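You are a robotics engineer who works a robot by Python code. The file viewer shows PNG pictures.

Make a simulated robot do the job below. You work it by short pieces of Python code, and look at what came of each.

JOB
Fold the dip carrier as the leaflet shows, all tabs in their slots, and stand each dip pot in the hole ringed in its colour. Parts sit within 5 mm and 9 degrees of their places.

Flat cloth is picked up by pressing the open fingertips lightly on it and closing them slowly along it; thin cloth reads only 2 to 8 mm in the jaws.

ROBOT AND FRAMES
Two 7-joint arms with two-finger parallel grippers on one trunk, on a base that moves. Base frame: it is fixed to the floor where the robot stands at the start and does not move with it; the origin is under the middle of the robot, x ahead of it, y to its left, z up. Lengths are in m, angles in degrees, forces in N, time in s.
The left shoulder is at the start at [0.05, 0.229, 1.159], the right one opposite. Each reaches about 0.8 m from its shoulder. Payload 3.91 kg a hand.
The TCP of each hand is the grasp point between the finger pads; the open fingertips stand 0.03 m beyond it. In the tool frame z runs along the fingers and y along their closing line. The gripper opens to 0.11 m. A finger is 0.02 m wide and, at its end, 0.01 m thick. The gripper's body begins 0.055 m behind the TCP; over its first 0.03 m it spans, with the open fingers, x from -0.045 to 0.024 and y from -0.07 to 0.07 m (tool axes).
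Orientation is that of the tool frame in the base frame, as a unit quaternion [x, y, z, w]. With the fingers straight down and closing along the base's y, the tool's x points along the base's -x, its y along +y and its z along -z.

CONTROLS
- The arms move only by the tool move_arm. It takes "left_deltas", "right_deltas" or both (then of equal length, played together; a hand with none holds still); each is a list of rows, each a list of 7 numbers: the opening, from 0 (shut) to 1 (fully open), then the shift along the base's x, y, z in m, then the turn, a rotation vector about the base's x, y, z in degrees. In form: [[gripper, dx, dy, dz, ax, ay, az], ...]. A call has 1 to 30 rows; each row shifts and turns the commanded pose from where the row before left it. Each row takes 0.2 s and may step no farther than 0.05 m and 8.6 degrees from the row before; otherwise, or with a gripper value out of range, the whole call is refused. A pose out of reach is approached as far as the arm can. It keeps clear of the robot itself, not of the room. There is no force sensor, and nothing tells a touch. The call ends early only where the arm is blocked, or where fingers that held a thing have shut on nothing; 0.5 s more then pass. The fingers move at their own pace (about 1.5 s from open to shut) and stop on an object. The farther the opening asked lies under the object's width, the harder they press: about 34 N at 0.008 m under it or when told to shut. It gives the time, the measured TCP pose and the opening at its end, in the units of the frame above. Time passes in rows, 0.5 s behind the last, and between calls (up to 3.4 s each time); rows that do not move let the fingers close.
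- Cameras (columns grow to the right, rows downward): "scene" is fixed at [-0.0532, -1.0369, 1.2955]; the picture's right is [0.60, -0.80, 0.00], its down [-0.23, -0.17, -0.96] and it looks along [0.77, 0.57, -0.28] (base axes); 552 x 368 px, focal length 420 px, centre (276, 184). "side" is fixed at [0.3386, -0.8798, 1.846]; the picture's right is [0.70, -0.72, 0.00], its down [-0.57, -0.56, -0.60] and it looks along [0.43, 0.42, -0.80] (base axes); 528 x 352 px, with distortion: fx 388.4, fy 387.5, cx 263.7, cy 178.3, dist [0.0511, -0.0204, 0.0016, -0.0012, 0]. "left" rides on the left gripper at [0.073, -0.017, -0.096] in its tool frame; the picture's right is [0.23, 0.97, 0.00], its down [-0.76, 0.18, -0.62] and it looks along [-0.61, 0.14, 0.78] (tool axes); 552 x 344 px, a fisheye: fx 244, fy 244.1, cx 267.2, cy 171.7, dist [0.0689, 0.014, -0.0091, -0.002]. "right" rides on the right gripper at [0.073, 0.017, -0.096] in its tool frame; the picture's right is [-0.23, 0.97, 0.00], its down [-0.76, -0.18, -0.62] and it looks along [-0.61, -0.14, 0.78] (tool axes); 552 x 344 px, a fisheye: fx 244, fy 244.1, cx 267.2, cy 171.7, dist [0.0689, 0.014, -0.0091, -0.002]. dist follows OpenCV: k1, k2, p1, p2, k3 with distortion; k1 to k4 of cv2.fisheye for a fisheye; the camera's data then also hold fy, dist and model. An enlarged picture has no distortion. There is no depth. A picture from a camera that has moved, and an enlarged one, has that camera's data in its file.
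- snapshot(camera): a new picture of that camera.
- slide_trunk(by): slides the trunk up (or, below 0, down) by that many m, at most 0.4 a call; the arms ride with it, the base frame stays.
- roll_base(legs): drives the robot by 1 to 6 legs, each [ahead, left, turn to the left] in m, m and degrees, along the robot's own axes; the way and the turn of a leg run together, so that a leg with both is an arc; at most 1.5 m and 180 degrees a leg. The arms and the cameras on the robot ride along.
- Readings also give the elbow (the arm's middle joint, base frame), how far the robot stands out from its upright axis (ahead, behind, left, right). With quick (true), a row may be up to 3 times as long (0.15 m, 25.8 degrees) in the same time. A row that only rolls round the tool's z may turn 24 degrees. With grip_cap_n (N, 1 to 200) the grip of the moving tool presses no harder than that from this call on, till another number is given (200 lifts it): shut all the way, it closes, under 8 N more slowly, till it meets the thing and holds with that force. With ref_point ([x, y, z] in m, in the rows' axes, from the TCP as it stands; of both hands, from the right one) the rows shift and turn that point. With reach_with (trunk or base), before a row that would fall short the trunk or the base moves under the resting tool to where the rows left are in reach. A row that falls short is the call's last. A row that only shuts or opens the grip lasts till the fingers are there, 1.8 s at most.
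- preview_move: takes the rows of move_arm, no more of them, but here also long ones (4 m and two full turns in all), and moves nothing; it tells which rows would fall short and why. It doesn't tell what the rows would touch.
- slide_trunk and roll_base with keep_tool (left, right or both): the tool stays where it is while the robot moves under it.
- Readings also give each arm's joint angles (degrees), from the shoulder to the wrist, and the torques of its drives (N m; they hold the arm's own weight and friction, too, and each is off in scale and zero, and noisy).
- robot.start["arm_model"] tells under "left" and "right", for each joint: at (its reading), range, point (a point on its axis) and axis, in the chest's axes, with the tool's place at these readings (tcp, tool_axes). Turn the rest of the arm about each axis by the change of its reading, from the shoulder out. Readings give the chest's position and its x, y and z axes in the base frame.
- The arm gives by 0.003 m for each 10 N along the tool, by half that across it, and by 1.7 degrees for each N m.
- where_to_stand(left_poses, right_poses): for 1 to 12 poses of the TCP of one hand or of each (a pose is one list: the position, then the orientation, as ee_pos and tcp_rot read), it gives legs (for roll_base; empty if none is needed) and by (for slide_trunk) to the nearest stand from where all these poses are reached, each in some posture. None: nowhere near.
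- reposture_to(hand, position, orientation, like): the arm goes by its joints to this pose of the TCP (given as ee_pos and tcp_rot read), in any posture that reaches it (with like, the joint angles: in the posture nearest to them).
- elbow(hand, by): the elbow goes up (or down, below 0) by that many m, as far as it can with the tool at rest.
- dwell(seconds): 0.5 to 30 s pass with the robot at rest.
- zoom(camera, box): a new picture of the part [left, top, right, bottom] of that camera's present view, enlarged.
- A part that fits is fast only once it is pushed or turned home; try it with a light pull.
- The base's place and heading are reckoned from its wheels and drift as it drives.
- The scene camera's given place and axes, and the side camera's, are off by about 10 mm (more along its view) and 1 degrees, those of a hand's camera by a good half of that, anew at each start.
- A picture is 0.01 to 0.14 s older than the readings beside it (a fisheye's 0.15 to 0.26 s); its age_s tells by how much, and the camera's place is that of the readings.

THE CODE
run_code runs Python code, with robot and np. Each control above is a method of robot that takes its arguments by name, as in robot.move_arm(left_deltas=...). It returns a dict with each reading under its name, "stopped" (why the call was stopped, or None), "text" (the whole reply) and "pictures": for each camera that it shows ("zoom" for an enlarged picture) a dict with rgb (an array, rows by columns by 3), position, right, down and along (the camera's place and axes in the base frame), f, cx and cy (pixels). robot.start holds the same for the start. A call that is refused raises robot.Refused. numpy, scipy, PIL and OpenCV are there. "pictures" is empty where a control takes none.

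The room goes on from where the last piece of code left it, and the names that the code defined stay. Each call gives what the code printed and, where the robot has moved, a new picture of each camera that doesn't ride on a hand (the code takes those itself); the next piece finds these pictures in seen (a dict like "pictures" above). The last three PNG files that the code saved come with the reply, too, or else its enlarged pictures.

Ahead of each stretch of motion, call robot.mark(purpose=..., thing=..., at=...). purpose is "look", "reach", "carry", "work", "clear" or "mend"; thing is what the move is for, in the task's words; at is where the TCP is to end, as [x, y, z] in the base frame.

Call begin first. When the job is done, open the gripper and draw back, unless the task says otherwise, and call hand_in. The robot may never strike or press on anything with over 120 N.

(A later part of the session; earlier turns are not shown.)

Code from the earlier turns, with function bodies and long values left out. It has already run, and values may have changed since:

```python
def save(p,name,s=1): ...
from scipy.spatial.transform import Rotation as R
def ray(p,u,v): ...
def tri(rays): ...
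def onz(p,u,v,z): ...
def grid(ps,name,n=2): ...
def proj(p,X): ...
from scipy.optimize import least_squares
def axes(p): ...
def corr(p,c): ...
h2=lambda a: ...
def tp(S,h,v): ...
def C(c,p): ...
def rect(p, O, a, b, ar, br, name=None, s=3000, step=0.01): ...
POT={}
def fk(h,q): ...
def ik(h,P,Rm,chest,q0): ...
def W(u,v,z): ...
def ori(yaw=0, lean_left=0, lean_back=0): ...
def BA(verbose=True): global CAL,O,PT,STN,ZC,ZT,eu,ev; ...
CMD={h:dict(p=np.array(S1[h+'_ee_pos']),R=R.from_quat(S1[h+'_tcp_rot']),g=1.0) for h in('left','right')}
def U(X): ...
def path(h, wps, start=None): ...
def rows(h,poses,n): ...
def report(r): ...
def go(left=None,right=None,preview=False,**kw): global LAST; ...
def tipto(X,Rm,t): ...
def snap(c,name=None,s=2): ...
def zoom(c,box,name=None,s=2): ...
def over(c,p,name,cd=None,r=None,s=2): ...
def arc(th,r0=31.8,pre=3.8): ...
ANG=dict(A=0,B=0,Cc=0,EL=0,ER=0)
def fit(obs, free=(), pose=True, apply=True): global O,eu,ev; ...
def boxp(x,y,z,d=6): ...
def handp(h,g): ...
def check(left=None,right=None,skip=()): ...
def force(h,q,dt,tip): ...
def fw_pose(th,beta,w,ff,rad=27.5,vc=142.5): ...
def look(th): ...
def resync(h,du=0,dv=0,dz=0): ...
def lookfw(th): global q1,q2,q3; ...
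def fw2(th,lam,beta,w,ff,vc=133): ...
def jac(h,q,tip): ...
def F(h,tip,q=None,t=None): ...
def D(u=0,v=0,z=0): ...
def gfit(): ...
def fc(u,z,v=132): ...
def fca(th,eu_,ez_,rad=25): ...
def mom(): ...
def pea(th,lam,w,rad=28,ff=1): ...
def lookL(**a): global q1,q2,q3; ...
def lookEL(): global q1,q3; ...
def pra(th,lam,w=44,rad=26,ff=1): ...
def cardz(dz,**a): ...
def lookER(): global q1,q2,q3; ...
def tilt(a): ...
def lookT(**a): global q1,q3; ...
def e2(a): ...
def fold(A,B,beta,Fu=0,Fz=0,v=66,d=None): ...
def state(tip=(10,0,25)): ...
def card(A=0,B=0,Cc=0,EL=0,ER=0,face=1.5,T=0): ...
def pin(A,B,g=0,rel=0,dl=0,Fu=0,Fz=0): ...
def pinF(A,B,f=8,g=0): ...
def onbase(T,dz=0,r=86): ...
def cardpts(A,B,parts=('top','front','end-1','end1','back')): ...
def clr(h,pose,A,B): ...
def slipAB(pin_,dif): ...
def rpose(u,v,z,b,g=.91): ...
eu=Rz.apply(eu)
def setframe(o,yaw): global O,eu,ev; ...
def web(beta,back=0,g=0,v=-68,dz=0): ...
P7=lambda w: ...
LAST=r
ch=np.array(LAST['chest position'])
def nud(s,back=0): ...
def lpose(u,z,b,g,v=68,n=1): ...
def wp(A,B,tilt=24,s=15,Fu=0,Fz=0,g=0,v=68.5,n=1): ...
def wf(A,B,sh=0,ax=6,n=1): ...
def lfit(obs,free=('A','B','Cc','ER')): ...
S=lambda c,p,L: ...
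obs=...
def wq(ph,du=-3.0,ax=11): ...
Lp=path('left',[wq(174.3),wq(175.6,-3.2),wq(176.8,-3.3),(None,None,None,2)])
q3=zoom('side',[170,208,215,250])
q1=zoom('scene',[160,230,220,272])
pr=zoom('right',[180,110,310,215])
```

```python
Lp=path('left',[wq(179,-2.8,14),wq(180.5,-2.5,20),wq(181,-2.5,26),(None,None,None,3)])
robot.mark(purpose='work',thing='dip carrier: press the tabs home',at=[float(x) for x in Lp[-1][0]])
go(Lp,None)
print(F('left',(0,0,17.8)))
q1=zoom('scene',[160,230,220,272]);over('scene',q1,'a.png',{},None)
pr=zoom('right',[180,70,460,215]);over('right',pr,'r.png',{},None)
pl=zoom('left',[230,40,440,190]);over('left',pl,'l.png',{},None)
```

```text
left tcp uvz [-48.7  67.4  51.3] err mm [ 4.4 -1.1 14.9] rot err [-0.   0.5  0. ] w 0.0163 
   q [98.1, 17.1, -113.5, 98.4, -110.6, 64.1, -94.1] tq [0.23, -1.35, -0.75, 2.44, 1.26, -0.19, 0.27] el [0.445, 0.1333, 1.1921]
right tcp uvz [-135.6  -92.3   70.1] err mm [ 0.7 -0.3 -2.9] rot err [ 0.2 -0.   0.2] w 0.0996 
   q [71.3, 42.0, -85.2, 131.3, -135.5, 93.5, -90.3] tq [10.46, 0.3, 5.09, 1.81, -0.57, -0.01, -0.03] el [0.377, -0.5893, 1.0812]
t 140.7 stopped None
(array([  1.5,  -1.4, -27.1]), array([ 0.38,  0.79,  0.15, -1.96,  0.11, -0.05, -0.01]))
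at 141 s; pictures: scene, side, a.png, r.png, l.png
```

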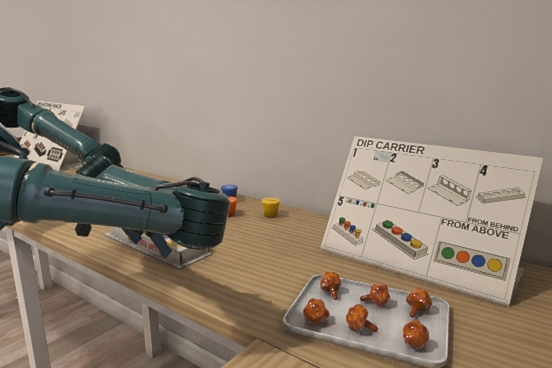

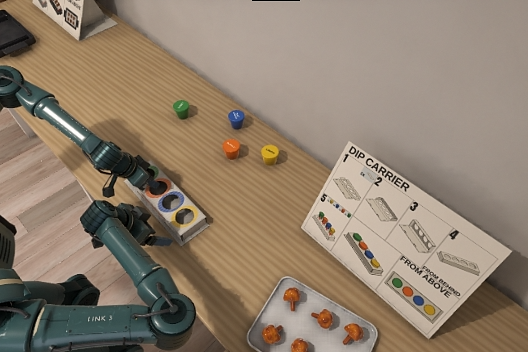

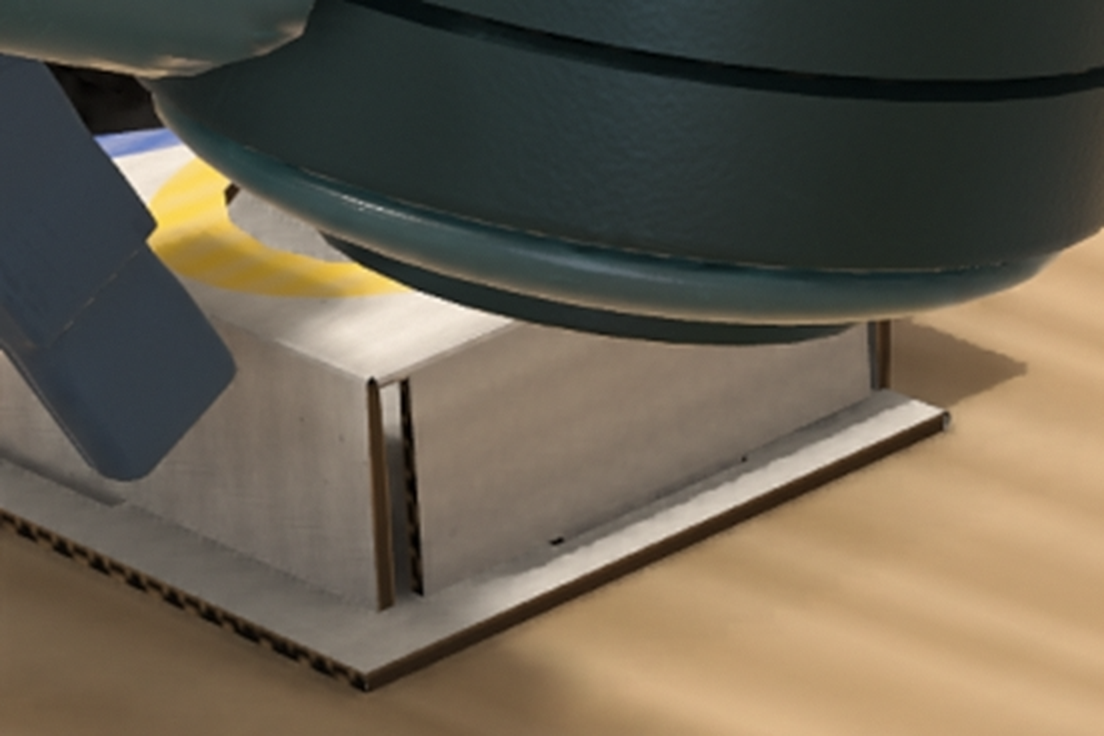

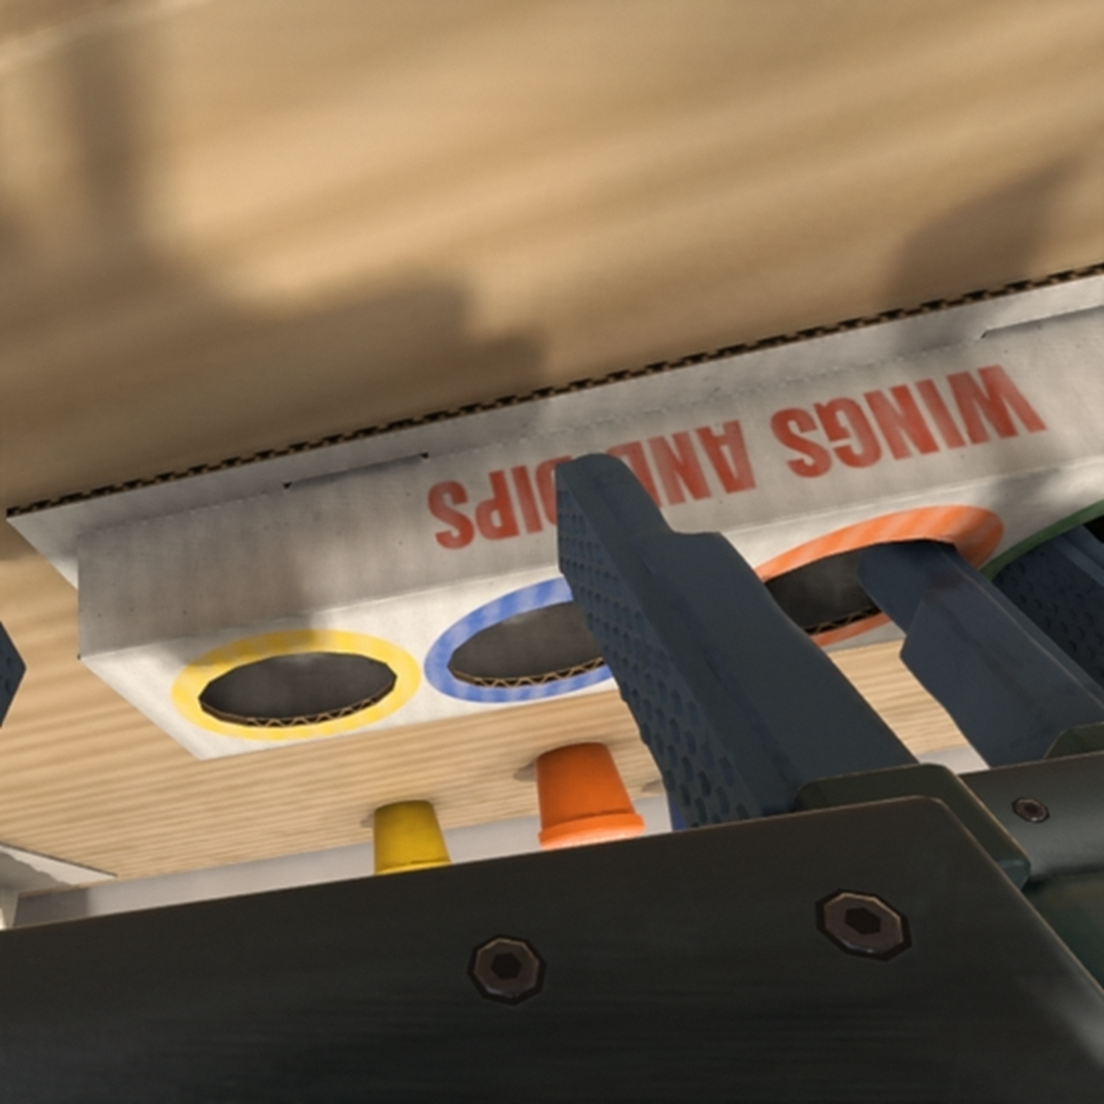

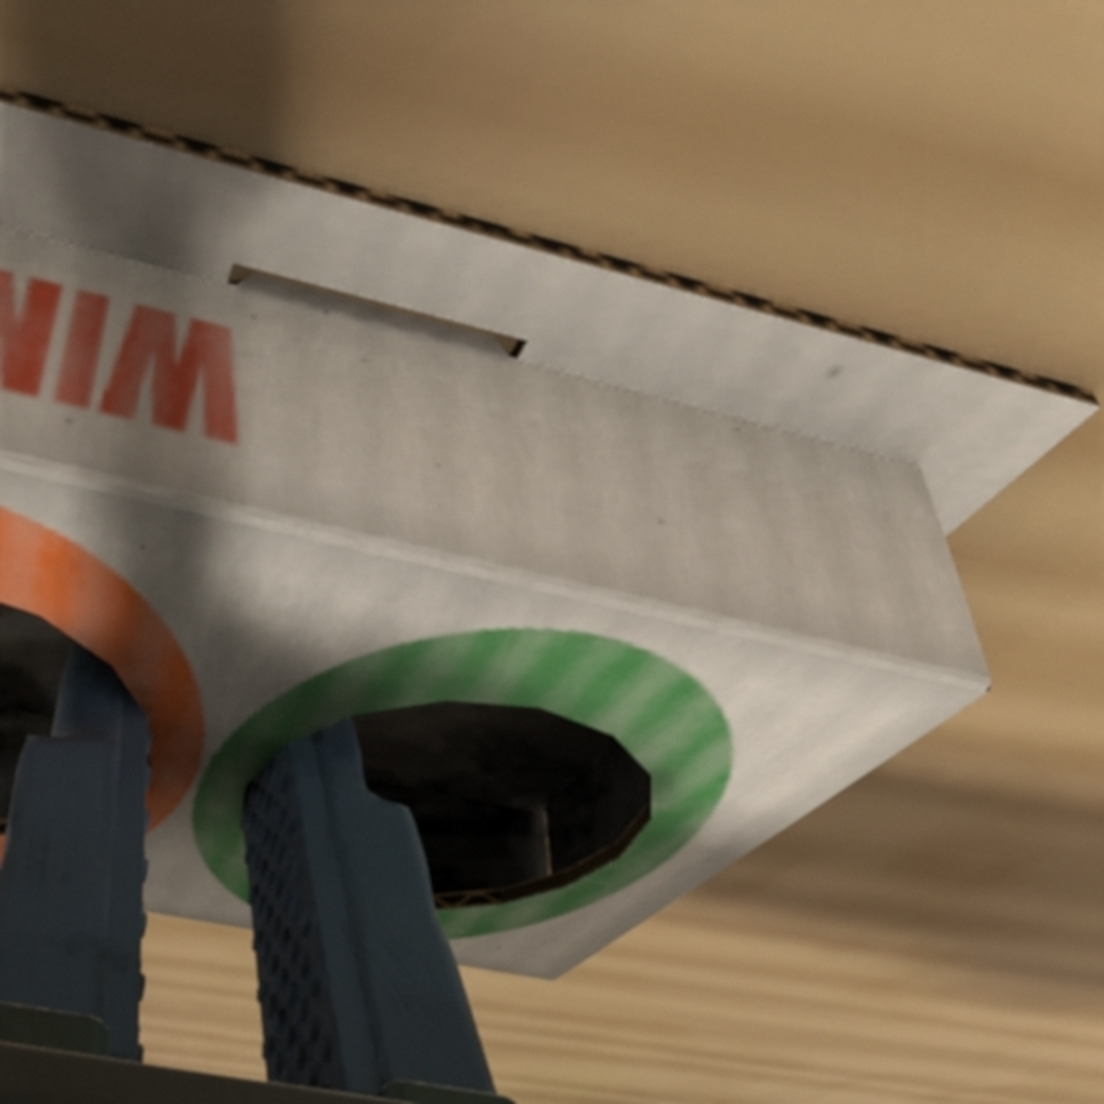

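```python
pz=CMD['left']['p']+D(3.8,-.6,15.5);Rz_=ori(0,0,24.2)
print(np.degrees(np.arctan2(CMD['left']['R'].apply([0,0,1])@eu,-CMD['left']['R'].apply([0,0,1])[2])))
Lp=path('left',[(pz,None,0,2),(pz+D(0,0,4.5),None,0,1),(None,None,None,3)])
robot.mark(purpose='work',thing='dip carrier: light pull to check the tabs',at=[float(x) for x in Lp[-1][0]])
go(Lp,None)
print(F('left',(0,0,17.8)))
q1=zoom('scene',[160,230,220,272]);over('scene',q1,'a.png',{},None)
pr=zoom('right',[180,70,460,215]);over('right',pr,'r.png',{},None)
pl=zoom('left',[230,40,440,190]);over('left',pl,'l.png',{},None)
```

```text
24.300000000000015
left tcp uvz [-49.8  67.8  54.8] err mm [-0.6 -0.1 -1.6] rot err [ 0.1  0.2 -0. ] w 0.0163 
   q [98.9, 17.3, -113.3, 99.2, -110.5, 64.7, -93.8] tq [12.65, -0.09, 7.53, -1.83, -0.55, 0.04, 0.36] el [0.4436, 0.1354, 1.1969]
right tcp uvz [-135.   -93.1   70.8] err mm [ 1.4 -1.1 -2.2] rot err [0.1 0.2 0.2] w 0.0996 
   q [71.4, 42.0, -85.0, 131.4, -135.3, 93.6, -90.3] tq [10.4, -0.03, 4.86, 1.12, -0.61, -0.04, -0.1] el [0.377, -0.5893, 1.0812]
t 142.8 stopped None
(array([ 0.7,  0.5, -0.2]), array([ 0.04,  1.  , -0.02,  0.51,  0.  , -0.03, -0.1 ]))
at 143 s; pictures: scene, side, a.png, r.png, l.png
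```

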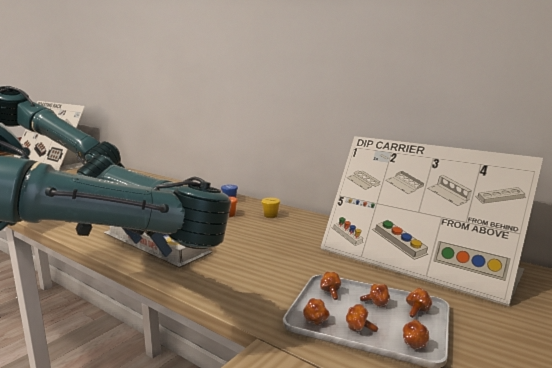

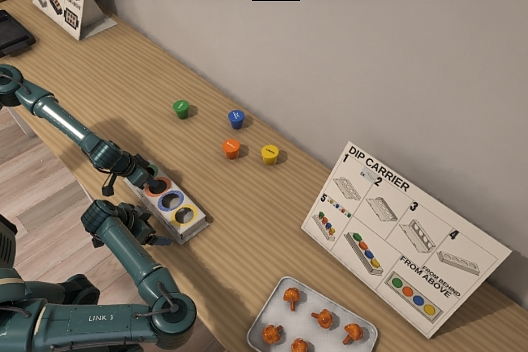

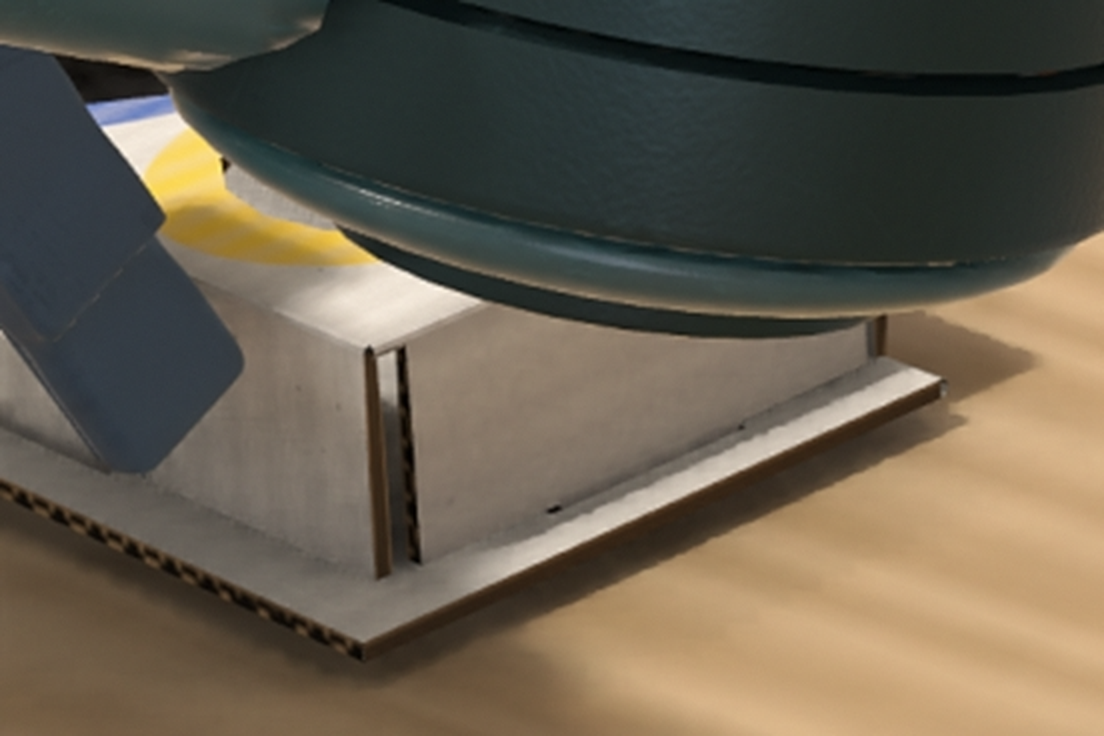

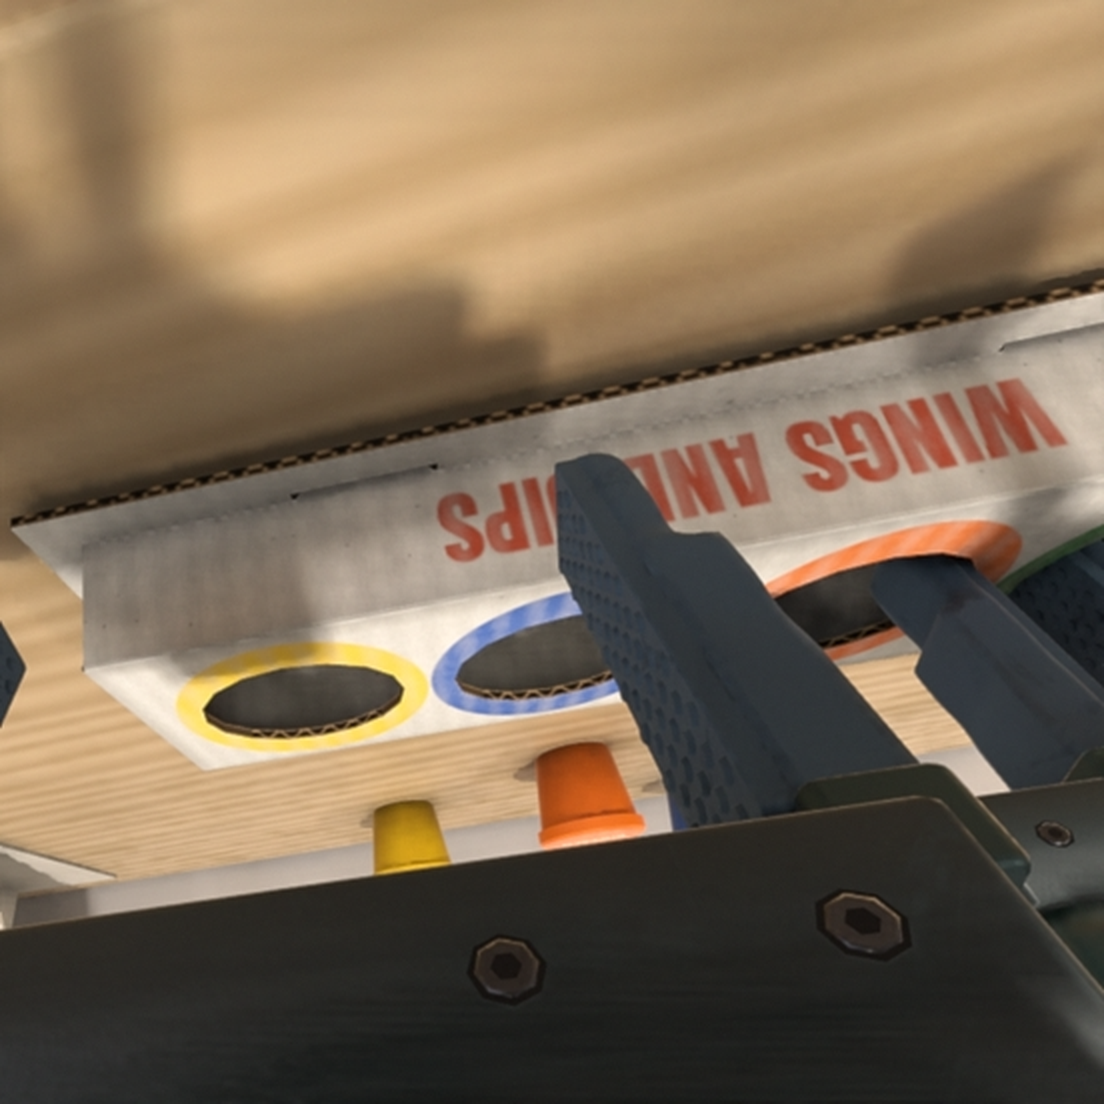

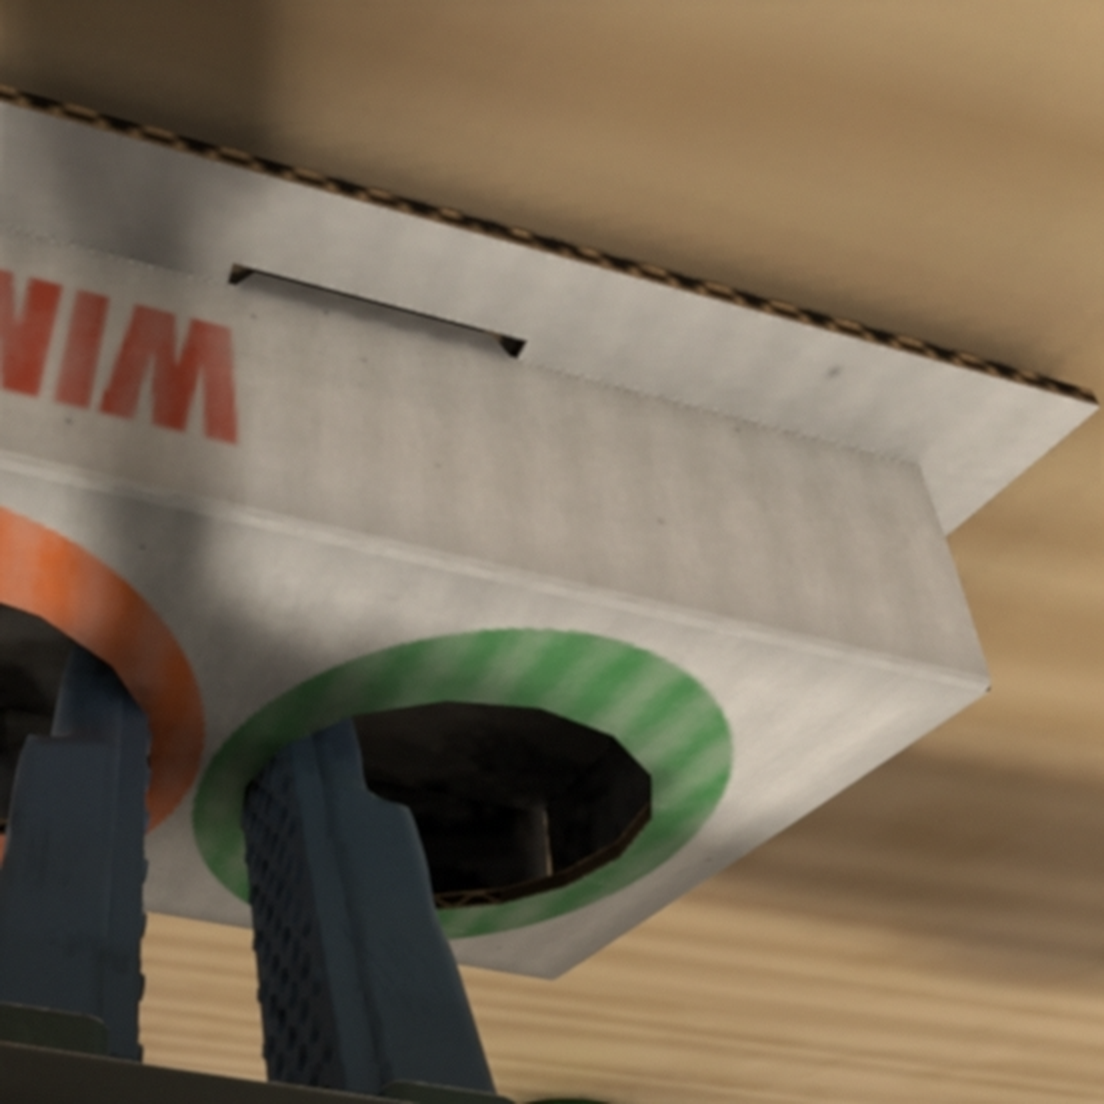

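```python
z1=zoom('scene',[325,195,520,295]);over('scene',z1,'a.png',{},None)
z2=zoom('scene',[430,235,515,290]);over('scene',z2,'b.png',{},None)
z3=zoom('side',[165,90,290,175]);over('side',z3,'c.png',{k:[U(P+.02825*np.array([np.cos(t),np.sin(t),0])) for t in np.arange(24)*np.pi/12] for k,P in POT.items()},None)
```

```text
at 143 s; pictures: a.png, b.png, c.png
```

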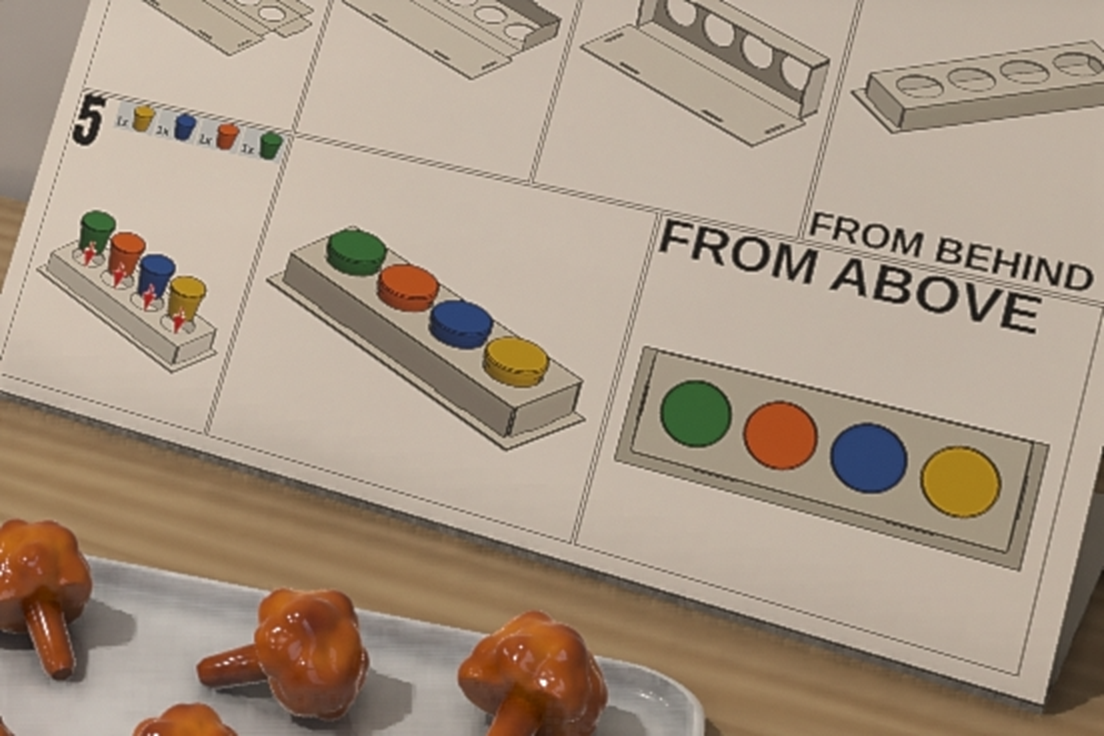

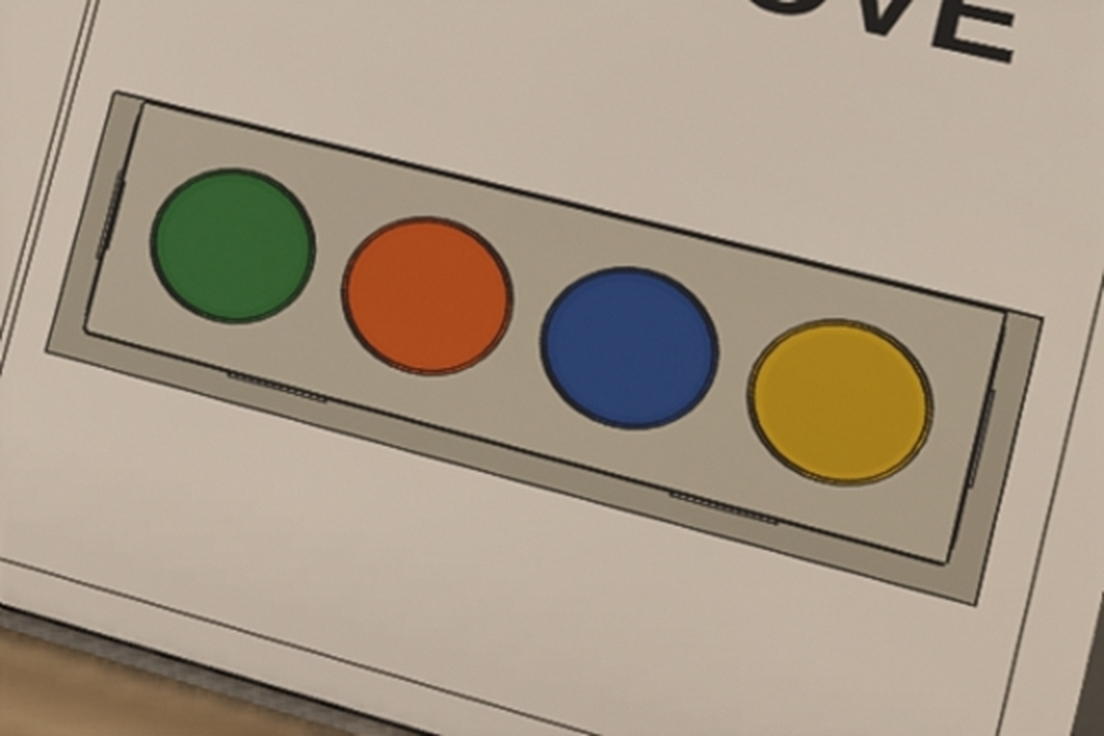

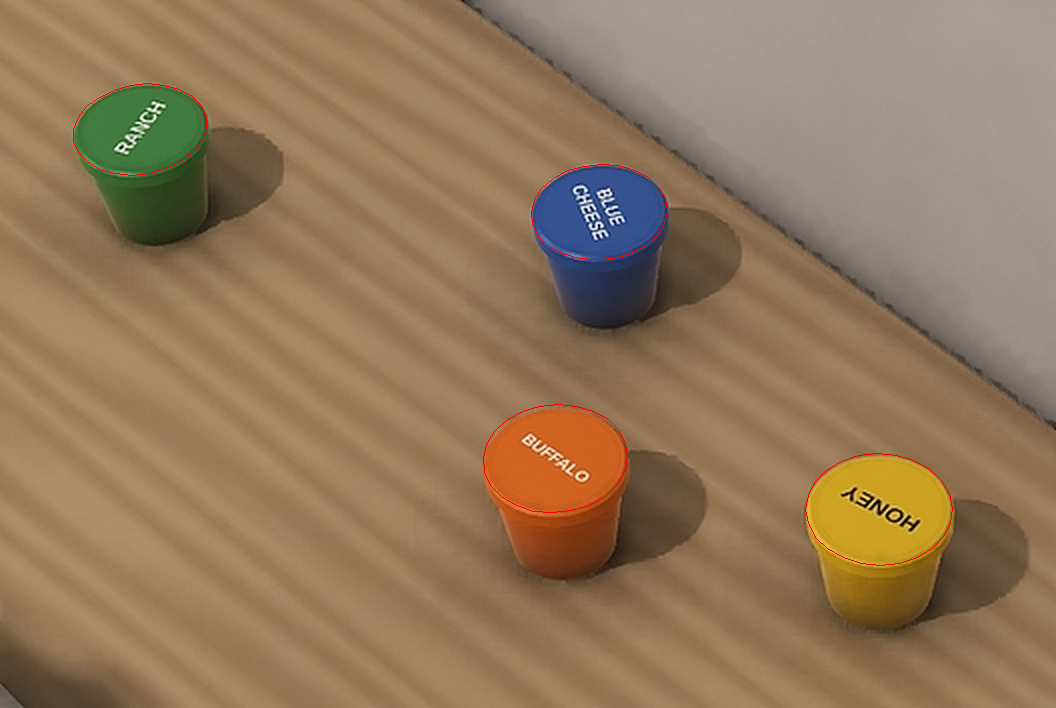

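```python
def pori(yaw,lean):
    return R.from_euler('z',yaw,degrees=True)*R.from_euler('y',-lean,degrees=True)*R.from_quat([0,1,0,0])
def lidpt(lean):
    # lid-top centre in the tool frame, mm: lowest tip corner 12.5 mm under the lid's top
    b=np.radians(lean);a=10*np.cos(b)-9*np.sin(b);h=12.5
    return np.array([10-a*np.cos(b)-h*np.sin(b),0,30+a*np.sin(b)-h*np.cos(b)])
def atlid(P,yaw,lean,dz=0,g=None,n=1,t=None):
    Rm=pori(yaw,lean);return (tipto(np.array(P)+[0,0,dz/1000],Rm,lidpt(lean) if t is None else t),Rm,g,n)
HV=dict(green=102,orange=34,blue=-34,yellow=-102)
hole=lambda k:W(-44.3,HV[k],52.6)
PLAN=dict(blue=('left',-15,36,-58),yellow=('right',0,17,-3),orange=('right',0,6,-58),green=('left',15,0,52))
print({k:np.round(lidpt(v[2]),1) for k,v in PLAN.items()})
for dx in(.165,):
    for k,(h,y0,ln,y1) in PLAN.items():
        q=np.array(LAST[h+'_joint angles'])
        for w in(atlid(POT[k],y0,ln,30),atlid(POT[k],y0,ln),atlid(POT[k],y0,ln,65),atlid(hole(k),y1,ln,55),atlid(hole(k),y1,ln)):
            q,e_,el=ik(h,w[0],w[1],ch+[dx,0,0],q);print(k,np.round(q,0),round(e_,1),np.round(el,2))
P7=lambda w:[float(x) for x in np.r_[w[0],w[1].as_quat()]]
PS={h:[P7(w) for k,(hh,y0,ln,y1) in PLAN.items() if hh==h for w in(atlid(POT[k],y0,ln),atlid(hole(k),y1,ln,55),atlid(hole(k),y1,ln))] for h in('left','right')}
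print(robot.where_to_stand(left_poses=PS['left'],right_poses=PS['right'])['text'])
```

```text
{'blue': array([ 0.4,  0. , 21.5]), 'yellow': array([-0.3,  0. , 20.1]), 'orange': array([-0.3,  0. , 18.5]), 'green': array([ 0. ,  0. , 17.5])}
blue [  92.   10. -106.   54. -101.   48. -142.] 0.0 [0.62 0.09 1.16]
blue [  89.    9. -107.   52. -102.   46. -141.] 0.0 [0.62 0.09 1.15]
blue [  95.   10. -104.   55.  -99.   51. -143.] 0.0 [0.62 0.1  1.18]
blue [  96.   21.  -99.  130. -122.   61. -118.] 0.0 [0.61 0.15 1.19]
blue [  88.   20. -105.  128. -134.   59. -116.] 0.0 [0.61 0.15 1.15]
yellow [  81.   16.  -73.   52. -115.   81. -147.] 0.0 [ 0.61 -0.47  1.12]
yellow [  78.   16.  -74.   51. -116.   78. -147.] 0.0 [ 0.61 -0.47  1.1 ]
yellow [  84.   16.  -72.   52. -114.   85. -147.] 0.0 [ 0.61 -0.47  1.13]
yellow [  74.   44.  -72.  142. -109.  105.  -85.] 0.0 [ 0.54 -0.6   1.1 ]
yellow [  68.   45.  -80.  141. -122.  100.  -86.] 0.0 [ 0.53 -0.61  1.07]
orange [  80.    6.  -72.   53. -112.   93. -135.] 0.0 [ 0.62 -0.41  1.11]
orange [  78.    5.  -73.   53. -113.   90. -136.] 0.0 [ 0.61 -0.41  1.1 ]
orange [  84.    5.  -71.   53. -111.   96. -135.] 0.0 [ 0.62 -0.41  1.13]
orange [  74.   11.  -73.  114. -102.  114.  -24.] 0.0 [ 0.61 -0.44  1.08]
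orange [  70.   13.  -79.  113. -109.  109.  -26.] 0.0 [ 0.6  -0.45  1.06]
green [  94.   27. -100.   57.  -82.   84. -136.] 0.0 [0.6  0.18 1.17]
green [  91.   26. -101.   56.  -83.   81. -136.] 0.0 [0.6  0.18 1.16]
green [  97.   27. -100.   56.  -81.   88. -136.] 0.0 [0.59 0.18 1.19]
green [ 103.   29. -100.  121.  -82.   81.  -37.] 0.0 [0.58 0.19 1.22]
green [  97.   28. -105.  121.  -90.   76.  -36.] 0.0 [0.59 0.19 1.19]
legs: None
by: None
at 143 s; pictures: scene, side
```

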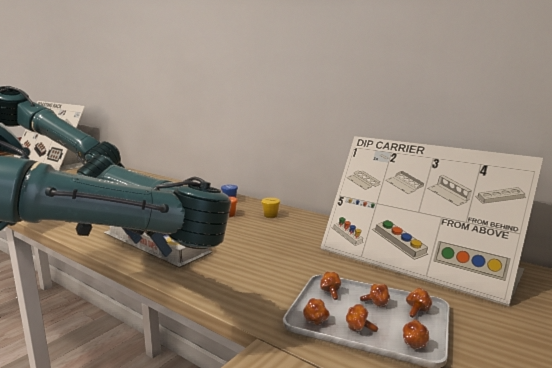

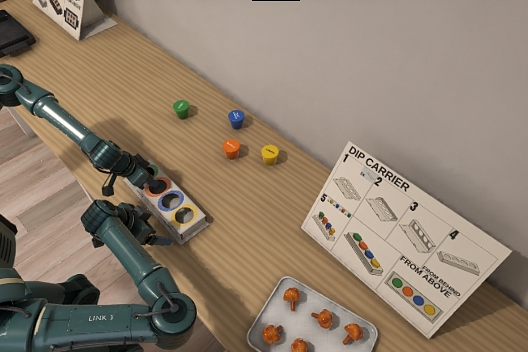

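```python
PLAN=dict(blue=('left',-15,37,-55),yellow=('right',-3,17,-3),orange=('right',20,8,47),green=('left',20,0,47))
for dx in(.135,):
    for k,(h,y0,ln,y1) in PLAN.items():
        q=np.array(LAST[h+'_joint angles'])
        for w in(atlid(POT[k],y0,ln,30),atlid(POT[k],y0,ln),atlid(POT[k],y0,ln,65),atlid(hole(k),y1,ln,55),atlid(hole(k),y1,ln)):
            q,e_,el=ik(h,w[0],w[1],ch+[dx,0,0],q);print(k,np.round(q,0),round(e_,1),np.round(el,2))
        print(robot.where_to_stand(**{h+'_poses':[P7(w) for w in(atlid(POT[k],y0,ln),atlid(hole(k),y1,ln,55),atlid(hole(k),y1,ln))]})['text'].replace('\n',' '))
```

```text
blue [  89.    4. -102.   40.  -98.   47. -153.] 0.0 [0.59 0.06 1.15]
blue [  86.    3. -102.   37.  -98.   45. -153.] 0.0 [0.59 0.05 1.13]
blue [  92.    5. -101.   41.  -96.   51. -153.] 0.0 [0.59 0.06 1.17]
blue [  92.   22.  -97.  126. -123.   62. -121.] 0.0 [0.57 0.16 1.17]
blue [  85.   21. -102.  124. -134.   60. -120.] 0.0 [0.57 0.15 1.13]
legs: [[0.225, 0.0, 0.0]] by: 0.0
yellow [  83.    7.  -71.   33. -116.   78. -153.] 0.0 [ 0.59 -0.42  1.13]
yellow [  80.    7.  -72.   31. -117.   75. -153.] 0.0 [ 0.59 -0.42  1.11]
yellow [  86.    7.  -71.   33. -116.   82. -153.] 0.0 [ 0.59 -0.42  1.14]
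yellow [  74.   43.  -71.  136. -110.  104.  -91.] 0.0 [ 0.51 -0.6   1.1 ]
yellow [  67.   45.  -78.  135. -121.   98.  -91.] 0.0 [ 0.5  -0.6   1.07]
legs: [[0.225, -0.075, 0.0]] by: 0.0
orange [  82.    2.  -71.   42. -112.   88. -162.] 0.0 [ 0.59 -0.39  1.12]
orange [  79.    2.  -72.   42. -113.   85. -163.] 0.0 [ 0.59 -0.39  1.11]
orange [  85.    2.  -70.   42. -110.   92. -162.] 0.0 [ 0.59 -0.39  1.14]
orange [  76.   19.  -73.  115. -103.  101. -136.] 0.0 [ 0.57 -0.48  1.09]
orange [  70.   21.  -78.  115. -110.   96. -137.] 0.0 [ 0.56 -0.49  1.06]
legs: [[0.225, 0.075, 0.0]] by: 0.0
green [  91.   19.  -98.   41.  -84.   86. -139.] 0.0 [0.58 0.14 1.16]
green [  89.   19.  -98.   40.  -84.   83. -139.] 0.0 [0.58 0.14 1.15]
green [  95.   19.  -97.   40.  -83.   90. -139.] 0.0 [0.58 0.14 1.18]
green [100.  29. -97. 115. -83.  84. -47.] 0.0 [0.56 0.19 1.2 ]
green [  94.   28. -102.  115.  -91.   79.  -46.] 0.0 [0.56 0.19 1.18]
legs: [[0.225, 0.0, 0.0]] by: 0.0
at 143 s; pictures: scene, side
```

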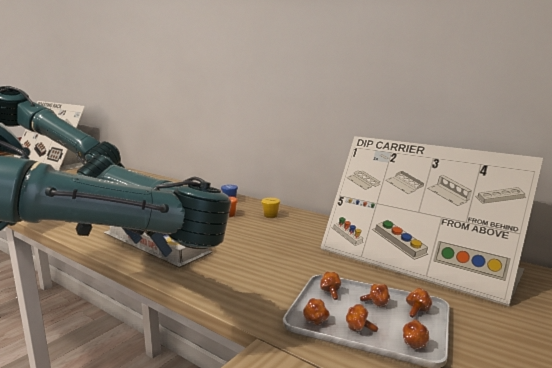

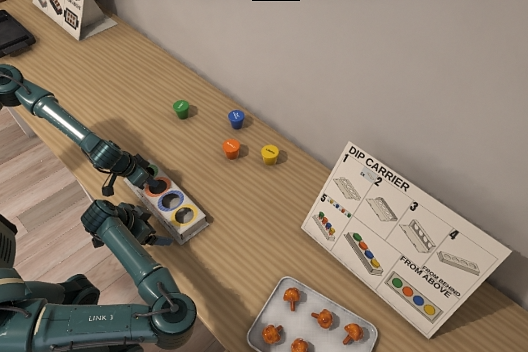

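```python
PLAN=dict(blue=('left',-15,36,-55),yellow=('right',-3,16,-3),orange=('right',15,6,47),green=('left',20,0,47))
GO_=.76
pd=pz+D(0,0,.3);zt=CMD['left']['R'].apply([0,0,1])
robot.mark(purpose='clear',thing='dip carrier',at=[float(x) for x in pd-zt*.034])
Lp=path('left',[(pd,None,0,1),(None,None,.36,2),(pd-zt*.016,None,.4,1),(pd-zt*.034,None,.5,1)])
go(Lp,None)
wl=atlid(np.array(POT['blue'])-[.23,0,0],-15,36,50,GO_,5);wr=atlid(np.array(POT['yellow'])-[.23,0,0],-3,16,50,GO_,5)
Lp=path('left',[wl]);Rp=path('right',[(CMD['right']['p']+D(8,0,32),ori(0,0,27),GO_,1),wr])
print([round(clr('right',r,90,90),1) for r in Rp],[round(clr('left',r,90,90),1) for r in Lp])
check(Lp,Rp);go(Lp,Rp,preview=True)
ANG.update(A=90,B=90,Cc=90,EL=90,ER=90)
q3=zoom('side',[125,145,225,250]);over('side',q3,'b.png',{},None)
```

```text
left tcp uvz [-64.   67.9  82.9] err mm [-0.7 -0.  -0.3] rot err [0.1 0.  0.1] w 0.0545 
   q [101.9, 18.8, -111.5, 103.7, -108.6, 67.4, -92.4] tq [12.25, 0.45, 7.84, -1.12, -0.42, -0.09, 0.19] el [0.4352, 0.1429, 1.214]
right tcp uvz [-135.   -93.1   70.6] err mm [ 1.4 -1.1 -2.4] rot err [0.1 0.2 0.2] w 0.0996 
   q [71.4, 42.0, -85.0, 131.4, -135.3, 93.6, -90.3] tq [10.53, 0.28, 5.31, 1.47, -0.55, -0.01, -0.03] el [0.377, -0.5893, 1.0812]
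t 144.4 stopped None
[np.float64(48.5), np.float64(38.9), np.float64(41.4), np.float64(43.9), np.float64(53.1), np.float64(79.5)] [np.float64(28.7), np.float64(28.5), np.float64(43.7), np.float64(68.2), np.float64(90.2)]
hands | L finger z, body z, pots | R finger z, body z, pots
[[ 49  53  62  70  77  76]
 [ 59  65  72  80  87  87]
 [118 120 121 123 125 125]
 [211 184 159 135 113 113]
 [ 74  76  79  81  84  86]
 [132 140 147 154 160 164]
 [307 271 235 201 167 135]]
6 every row is in reach
at 144 s; pictures: scene, side, b.png
```

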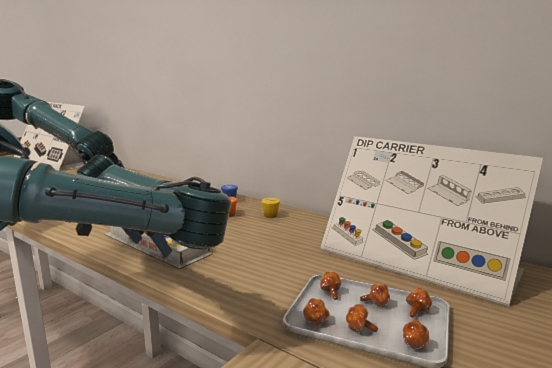

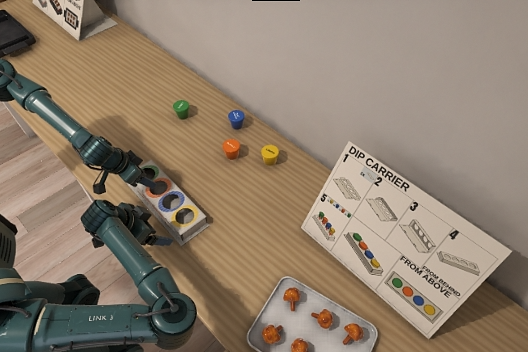

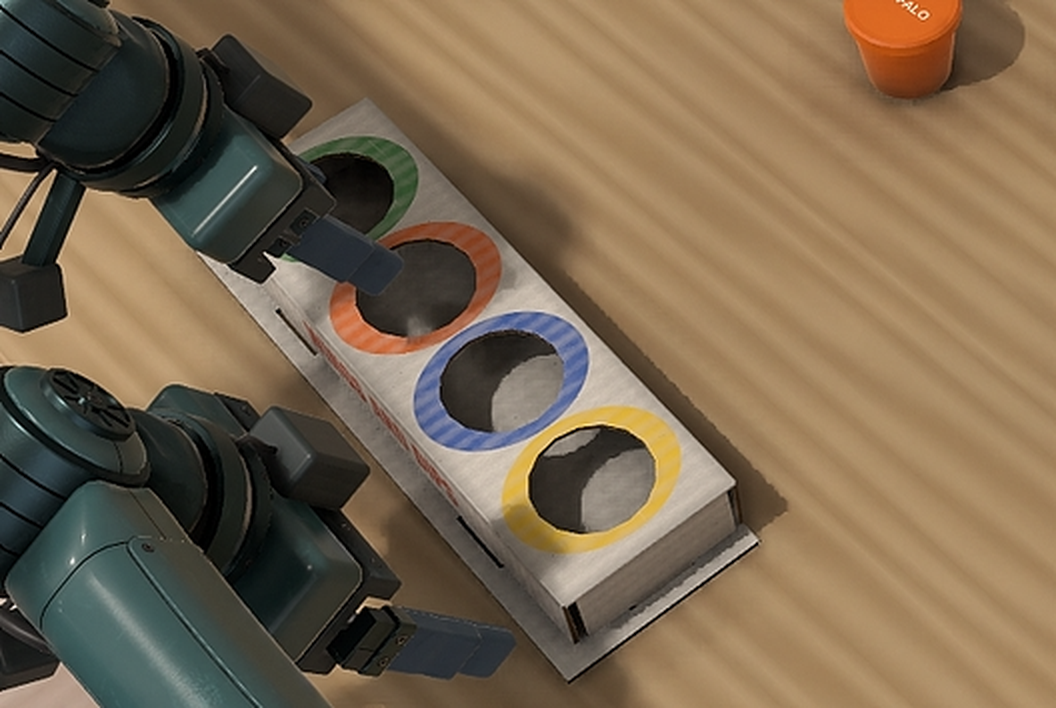

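```python
robot.mark(purpose='reach',thing='blue and yellow dip pots',at=[float(x) for x in atlid(POT['blue'],-15,36)[0]])
go(Lp,Rp)
r=robot.roll_base(legs=[[.15,0,0]]);LAST=r;print(r['stopped'],r['robot x, y, heading'],r['chest position'])
resync('left');resync('right');report(r);ch=np.array(LAST['chest position'])
def rings(ks=POT,dzs=(0,)): return {k+str(dz):[U(np.array(POT[k])+[.02825*np.cos(t),.02825*np.sin(t),dz]) for t in np.arange(32)*np.pi/16] for k in ks for dz in dzs}
pl=zoom('left',[200,100,360,240]);over('left',pl,'l.png',rings(),LAST)
pr=zoom('right',[190,110,350,250]);over('right',pr,'r.png',rings(),LAST)
q3=zoom('side',[125,90,290,250]);over('side',q3,'b.png',card(face=-1.5,**ANG),LAST)
```

```text
left tcp uvz [ 82.   94.8 116.2] err mm [-0.6  1.8 -0.9] rot err [-0.3 -0.   0.2] w 0.0838 
   q [99.6, 18.4, -110.3, 78.3, -107.4, 50.5, -124.0] tq [14.99, 1.39, 7.87, -1.39, -0.5, -0.35, 0.31] el [0.44, 0.1397, 1.2014]
right tcp uvz [  66.1 -109.   116.5] err mm [ 2.2 -1.9 -1.5] rot err [-0.   0.1 -0. ] w 0.0837 
   q [82.3, 27.4, -77.3, 75.2, -111.0, 86.7, -130.7] tq [15.36, 0.21, 5.82, 1.49, -0.39, -0.24, 0.01] el [0.4267, -0.5228, 1.1267]
t 146.2 stopped None
None [0.2439, -0.1721, 0.3] [0.2416, -0.17, 1.1591]
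left tcp uvz [229.5 103.  114.8] err mm [0. 0. 0.] rot err [0. 0. 0.] w 0.0838 
   q [99.6, 18.4, -110.3, 78.4, -107.4, 50.6, -124.0] tq [14.92, 0.88, 8.07, -1.77, -0.46, -0.36, 0.22] el [0.5867, 0.1417, 1.2029]
right tcp uvz [214.2 -99.1 115.8] err mm [0. 0. 0.] rot err [0. 0. 0.] w 0.0837 
   q [82.3, 27.5, -77.4, 75.4, -111.2, 86.6, -130.5] tq [15.6, 0.02, 5.87, 1.32, -0.32, -0.16, -0.02] el [0.5771, -0.5223, 1.1244]
t 147.9 stopped None
at 148 s; pictures: scene, side, l.png, r.png, b.png
```

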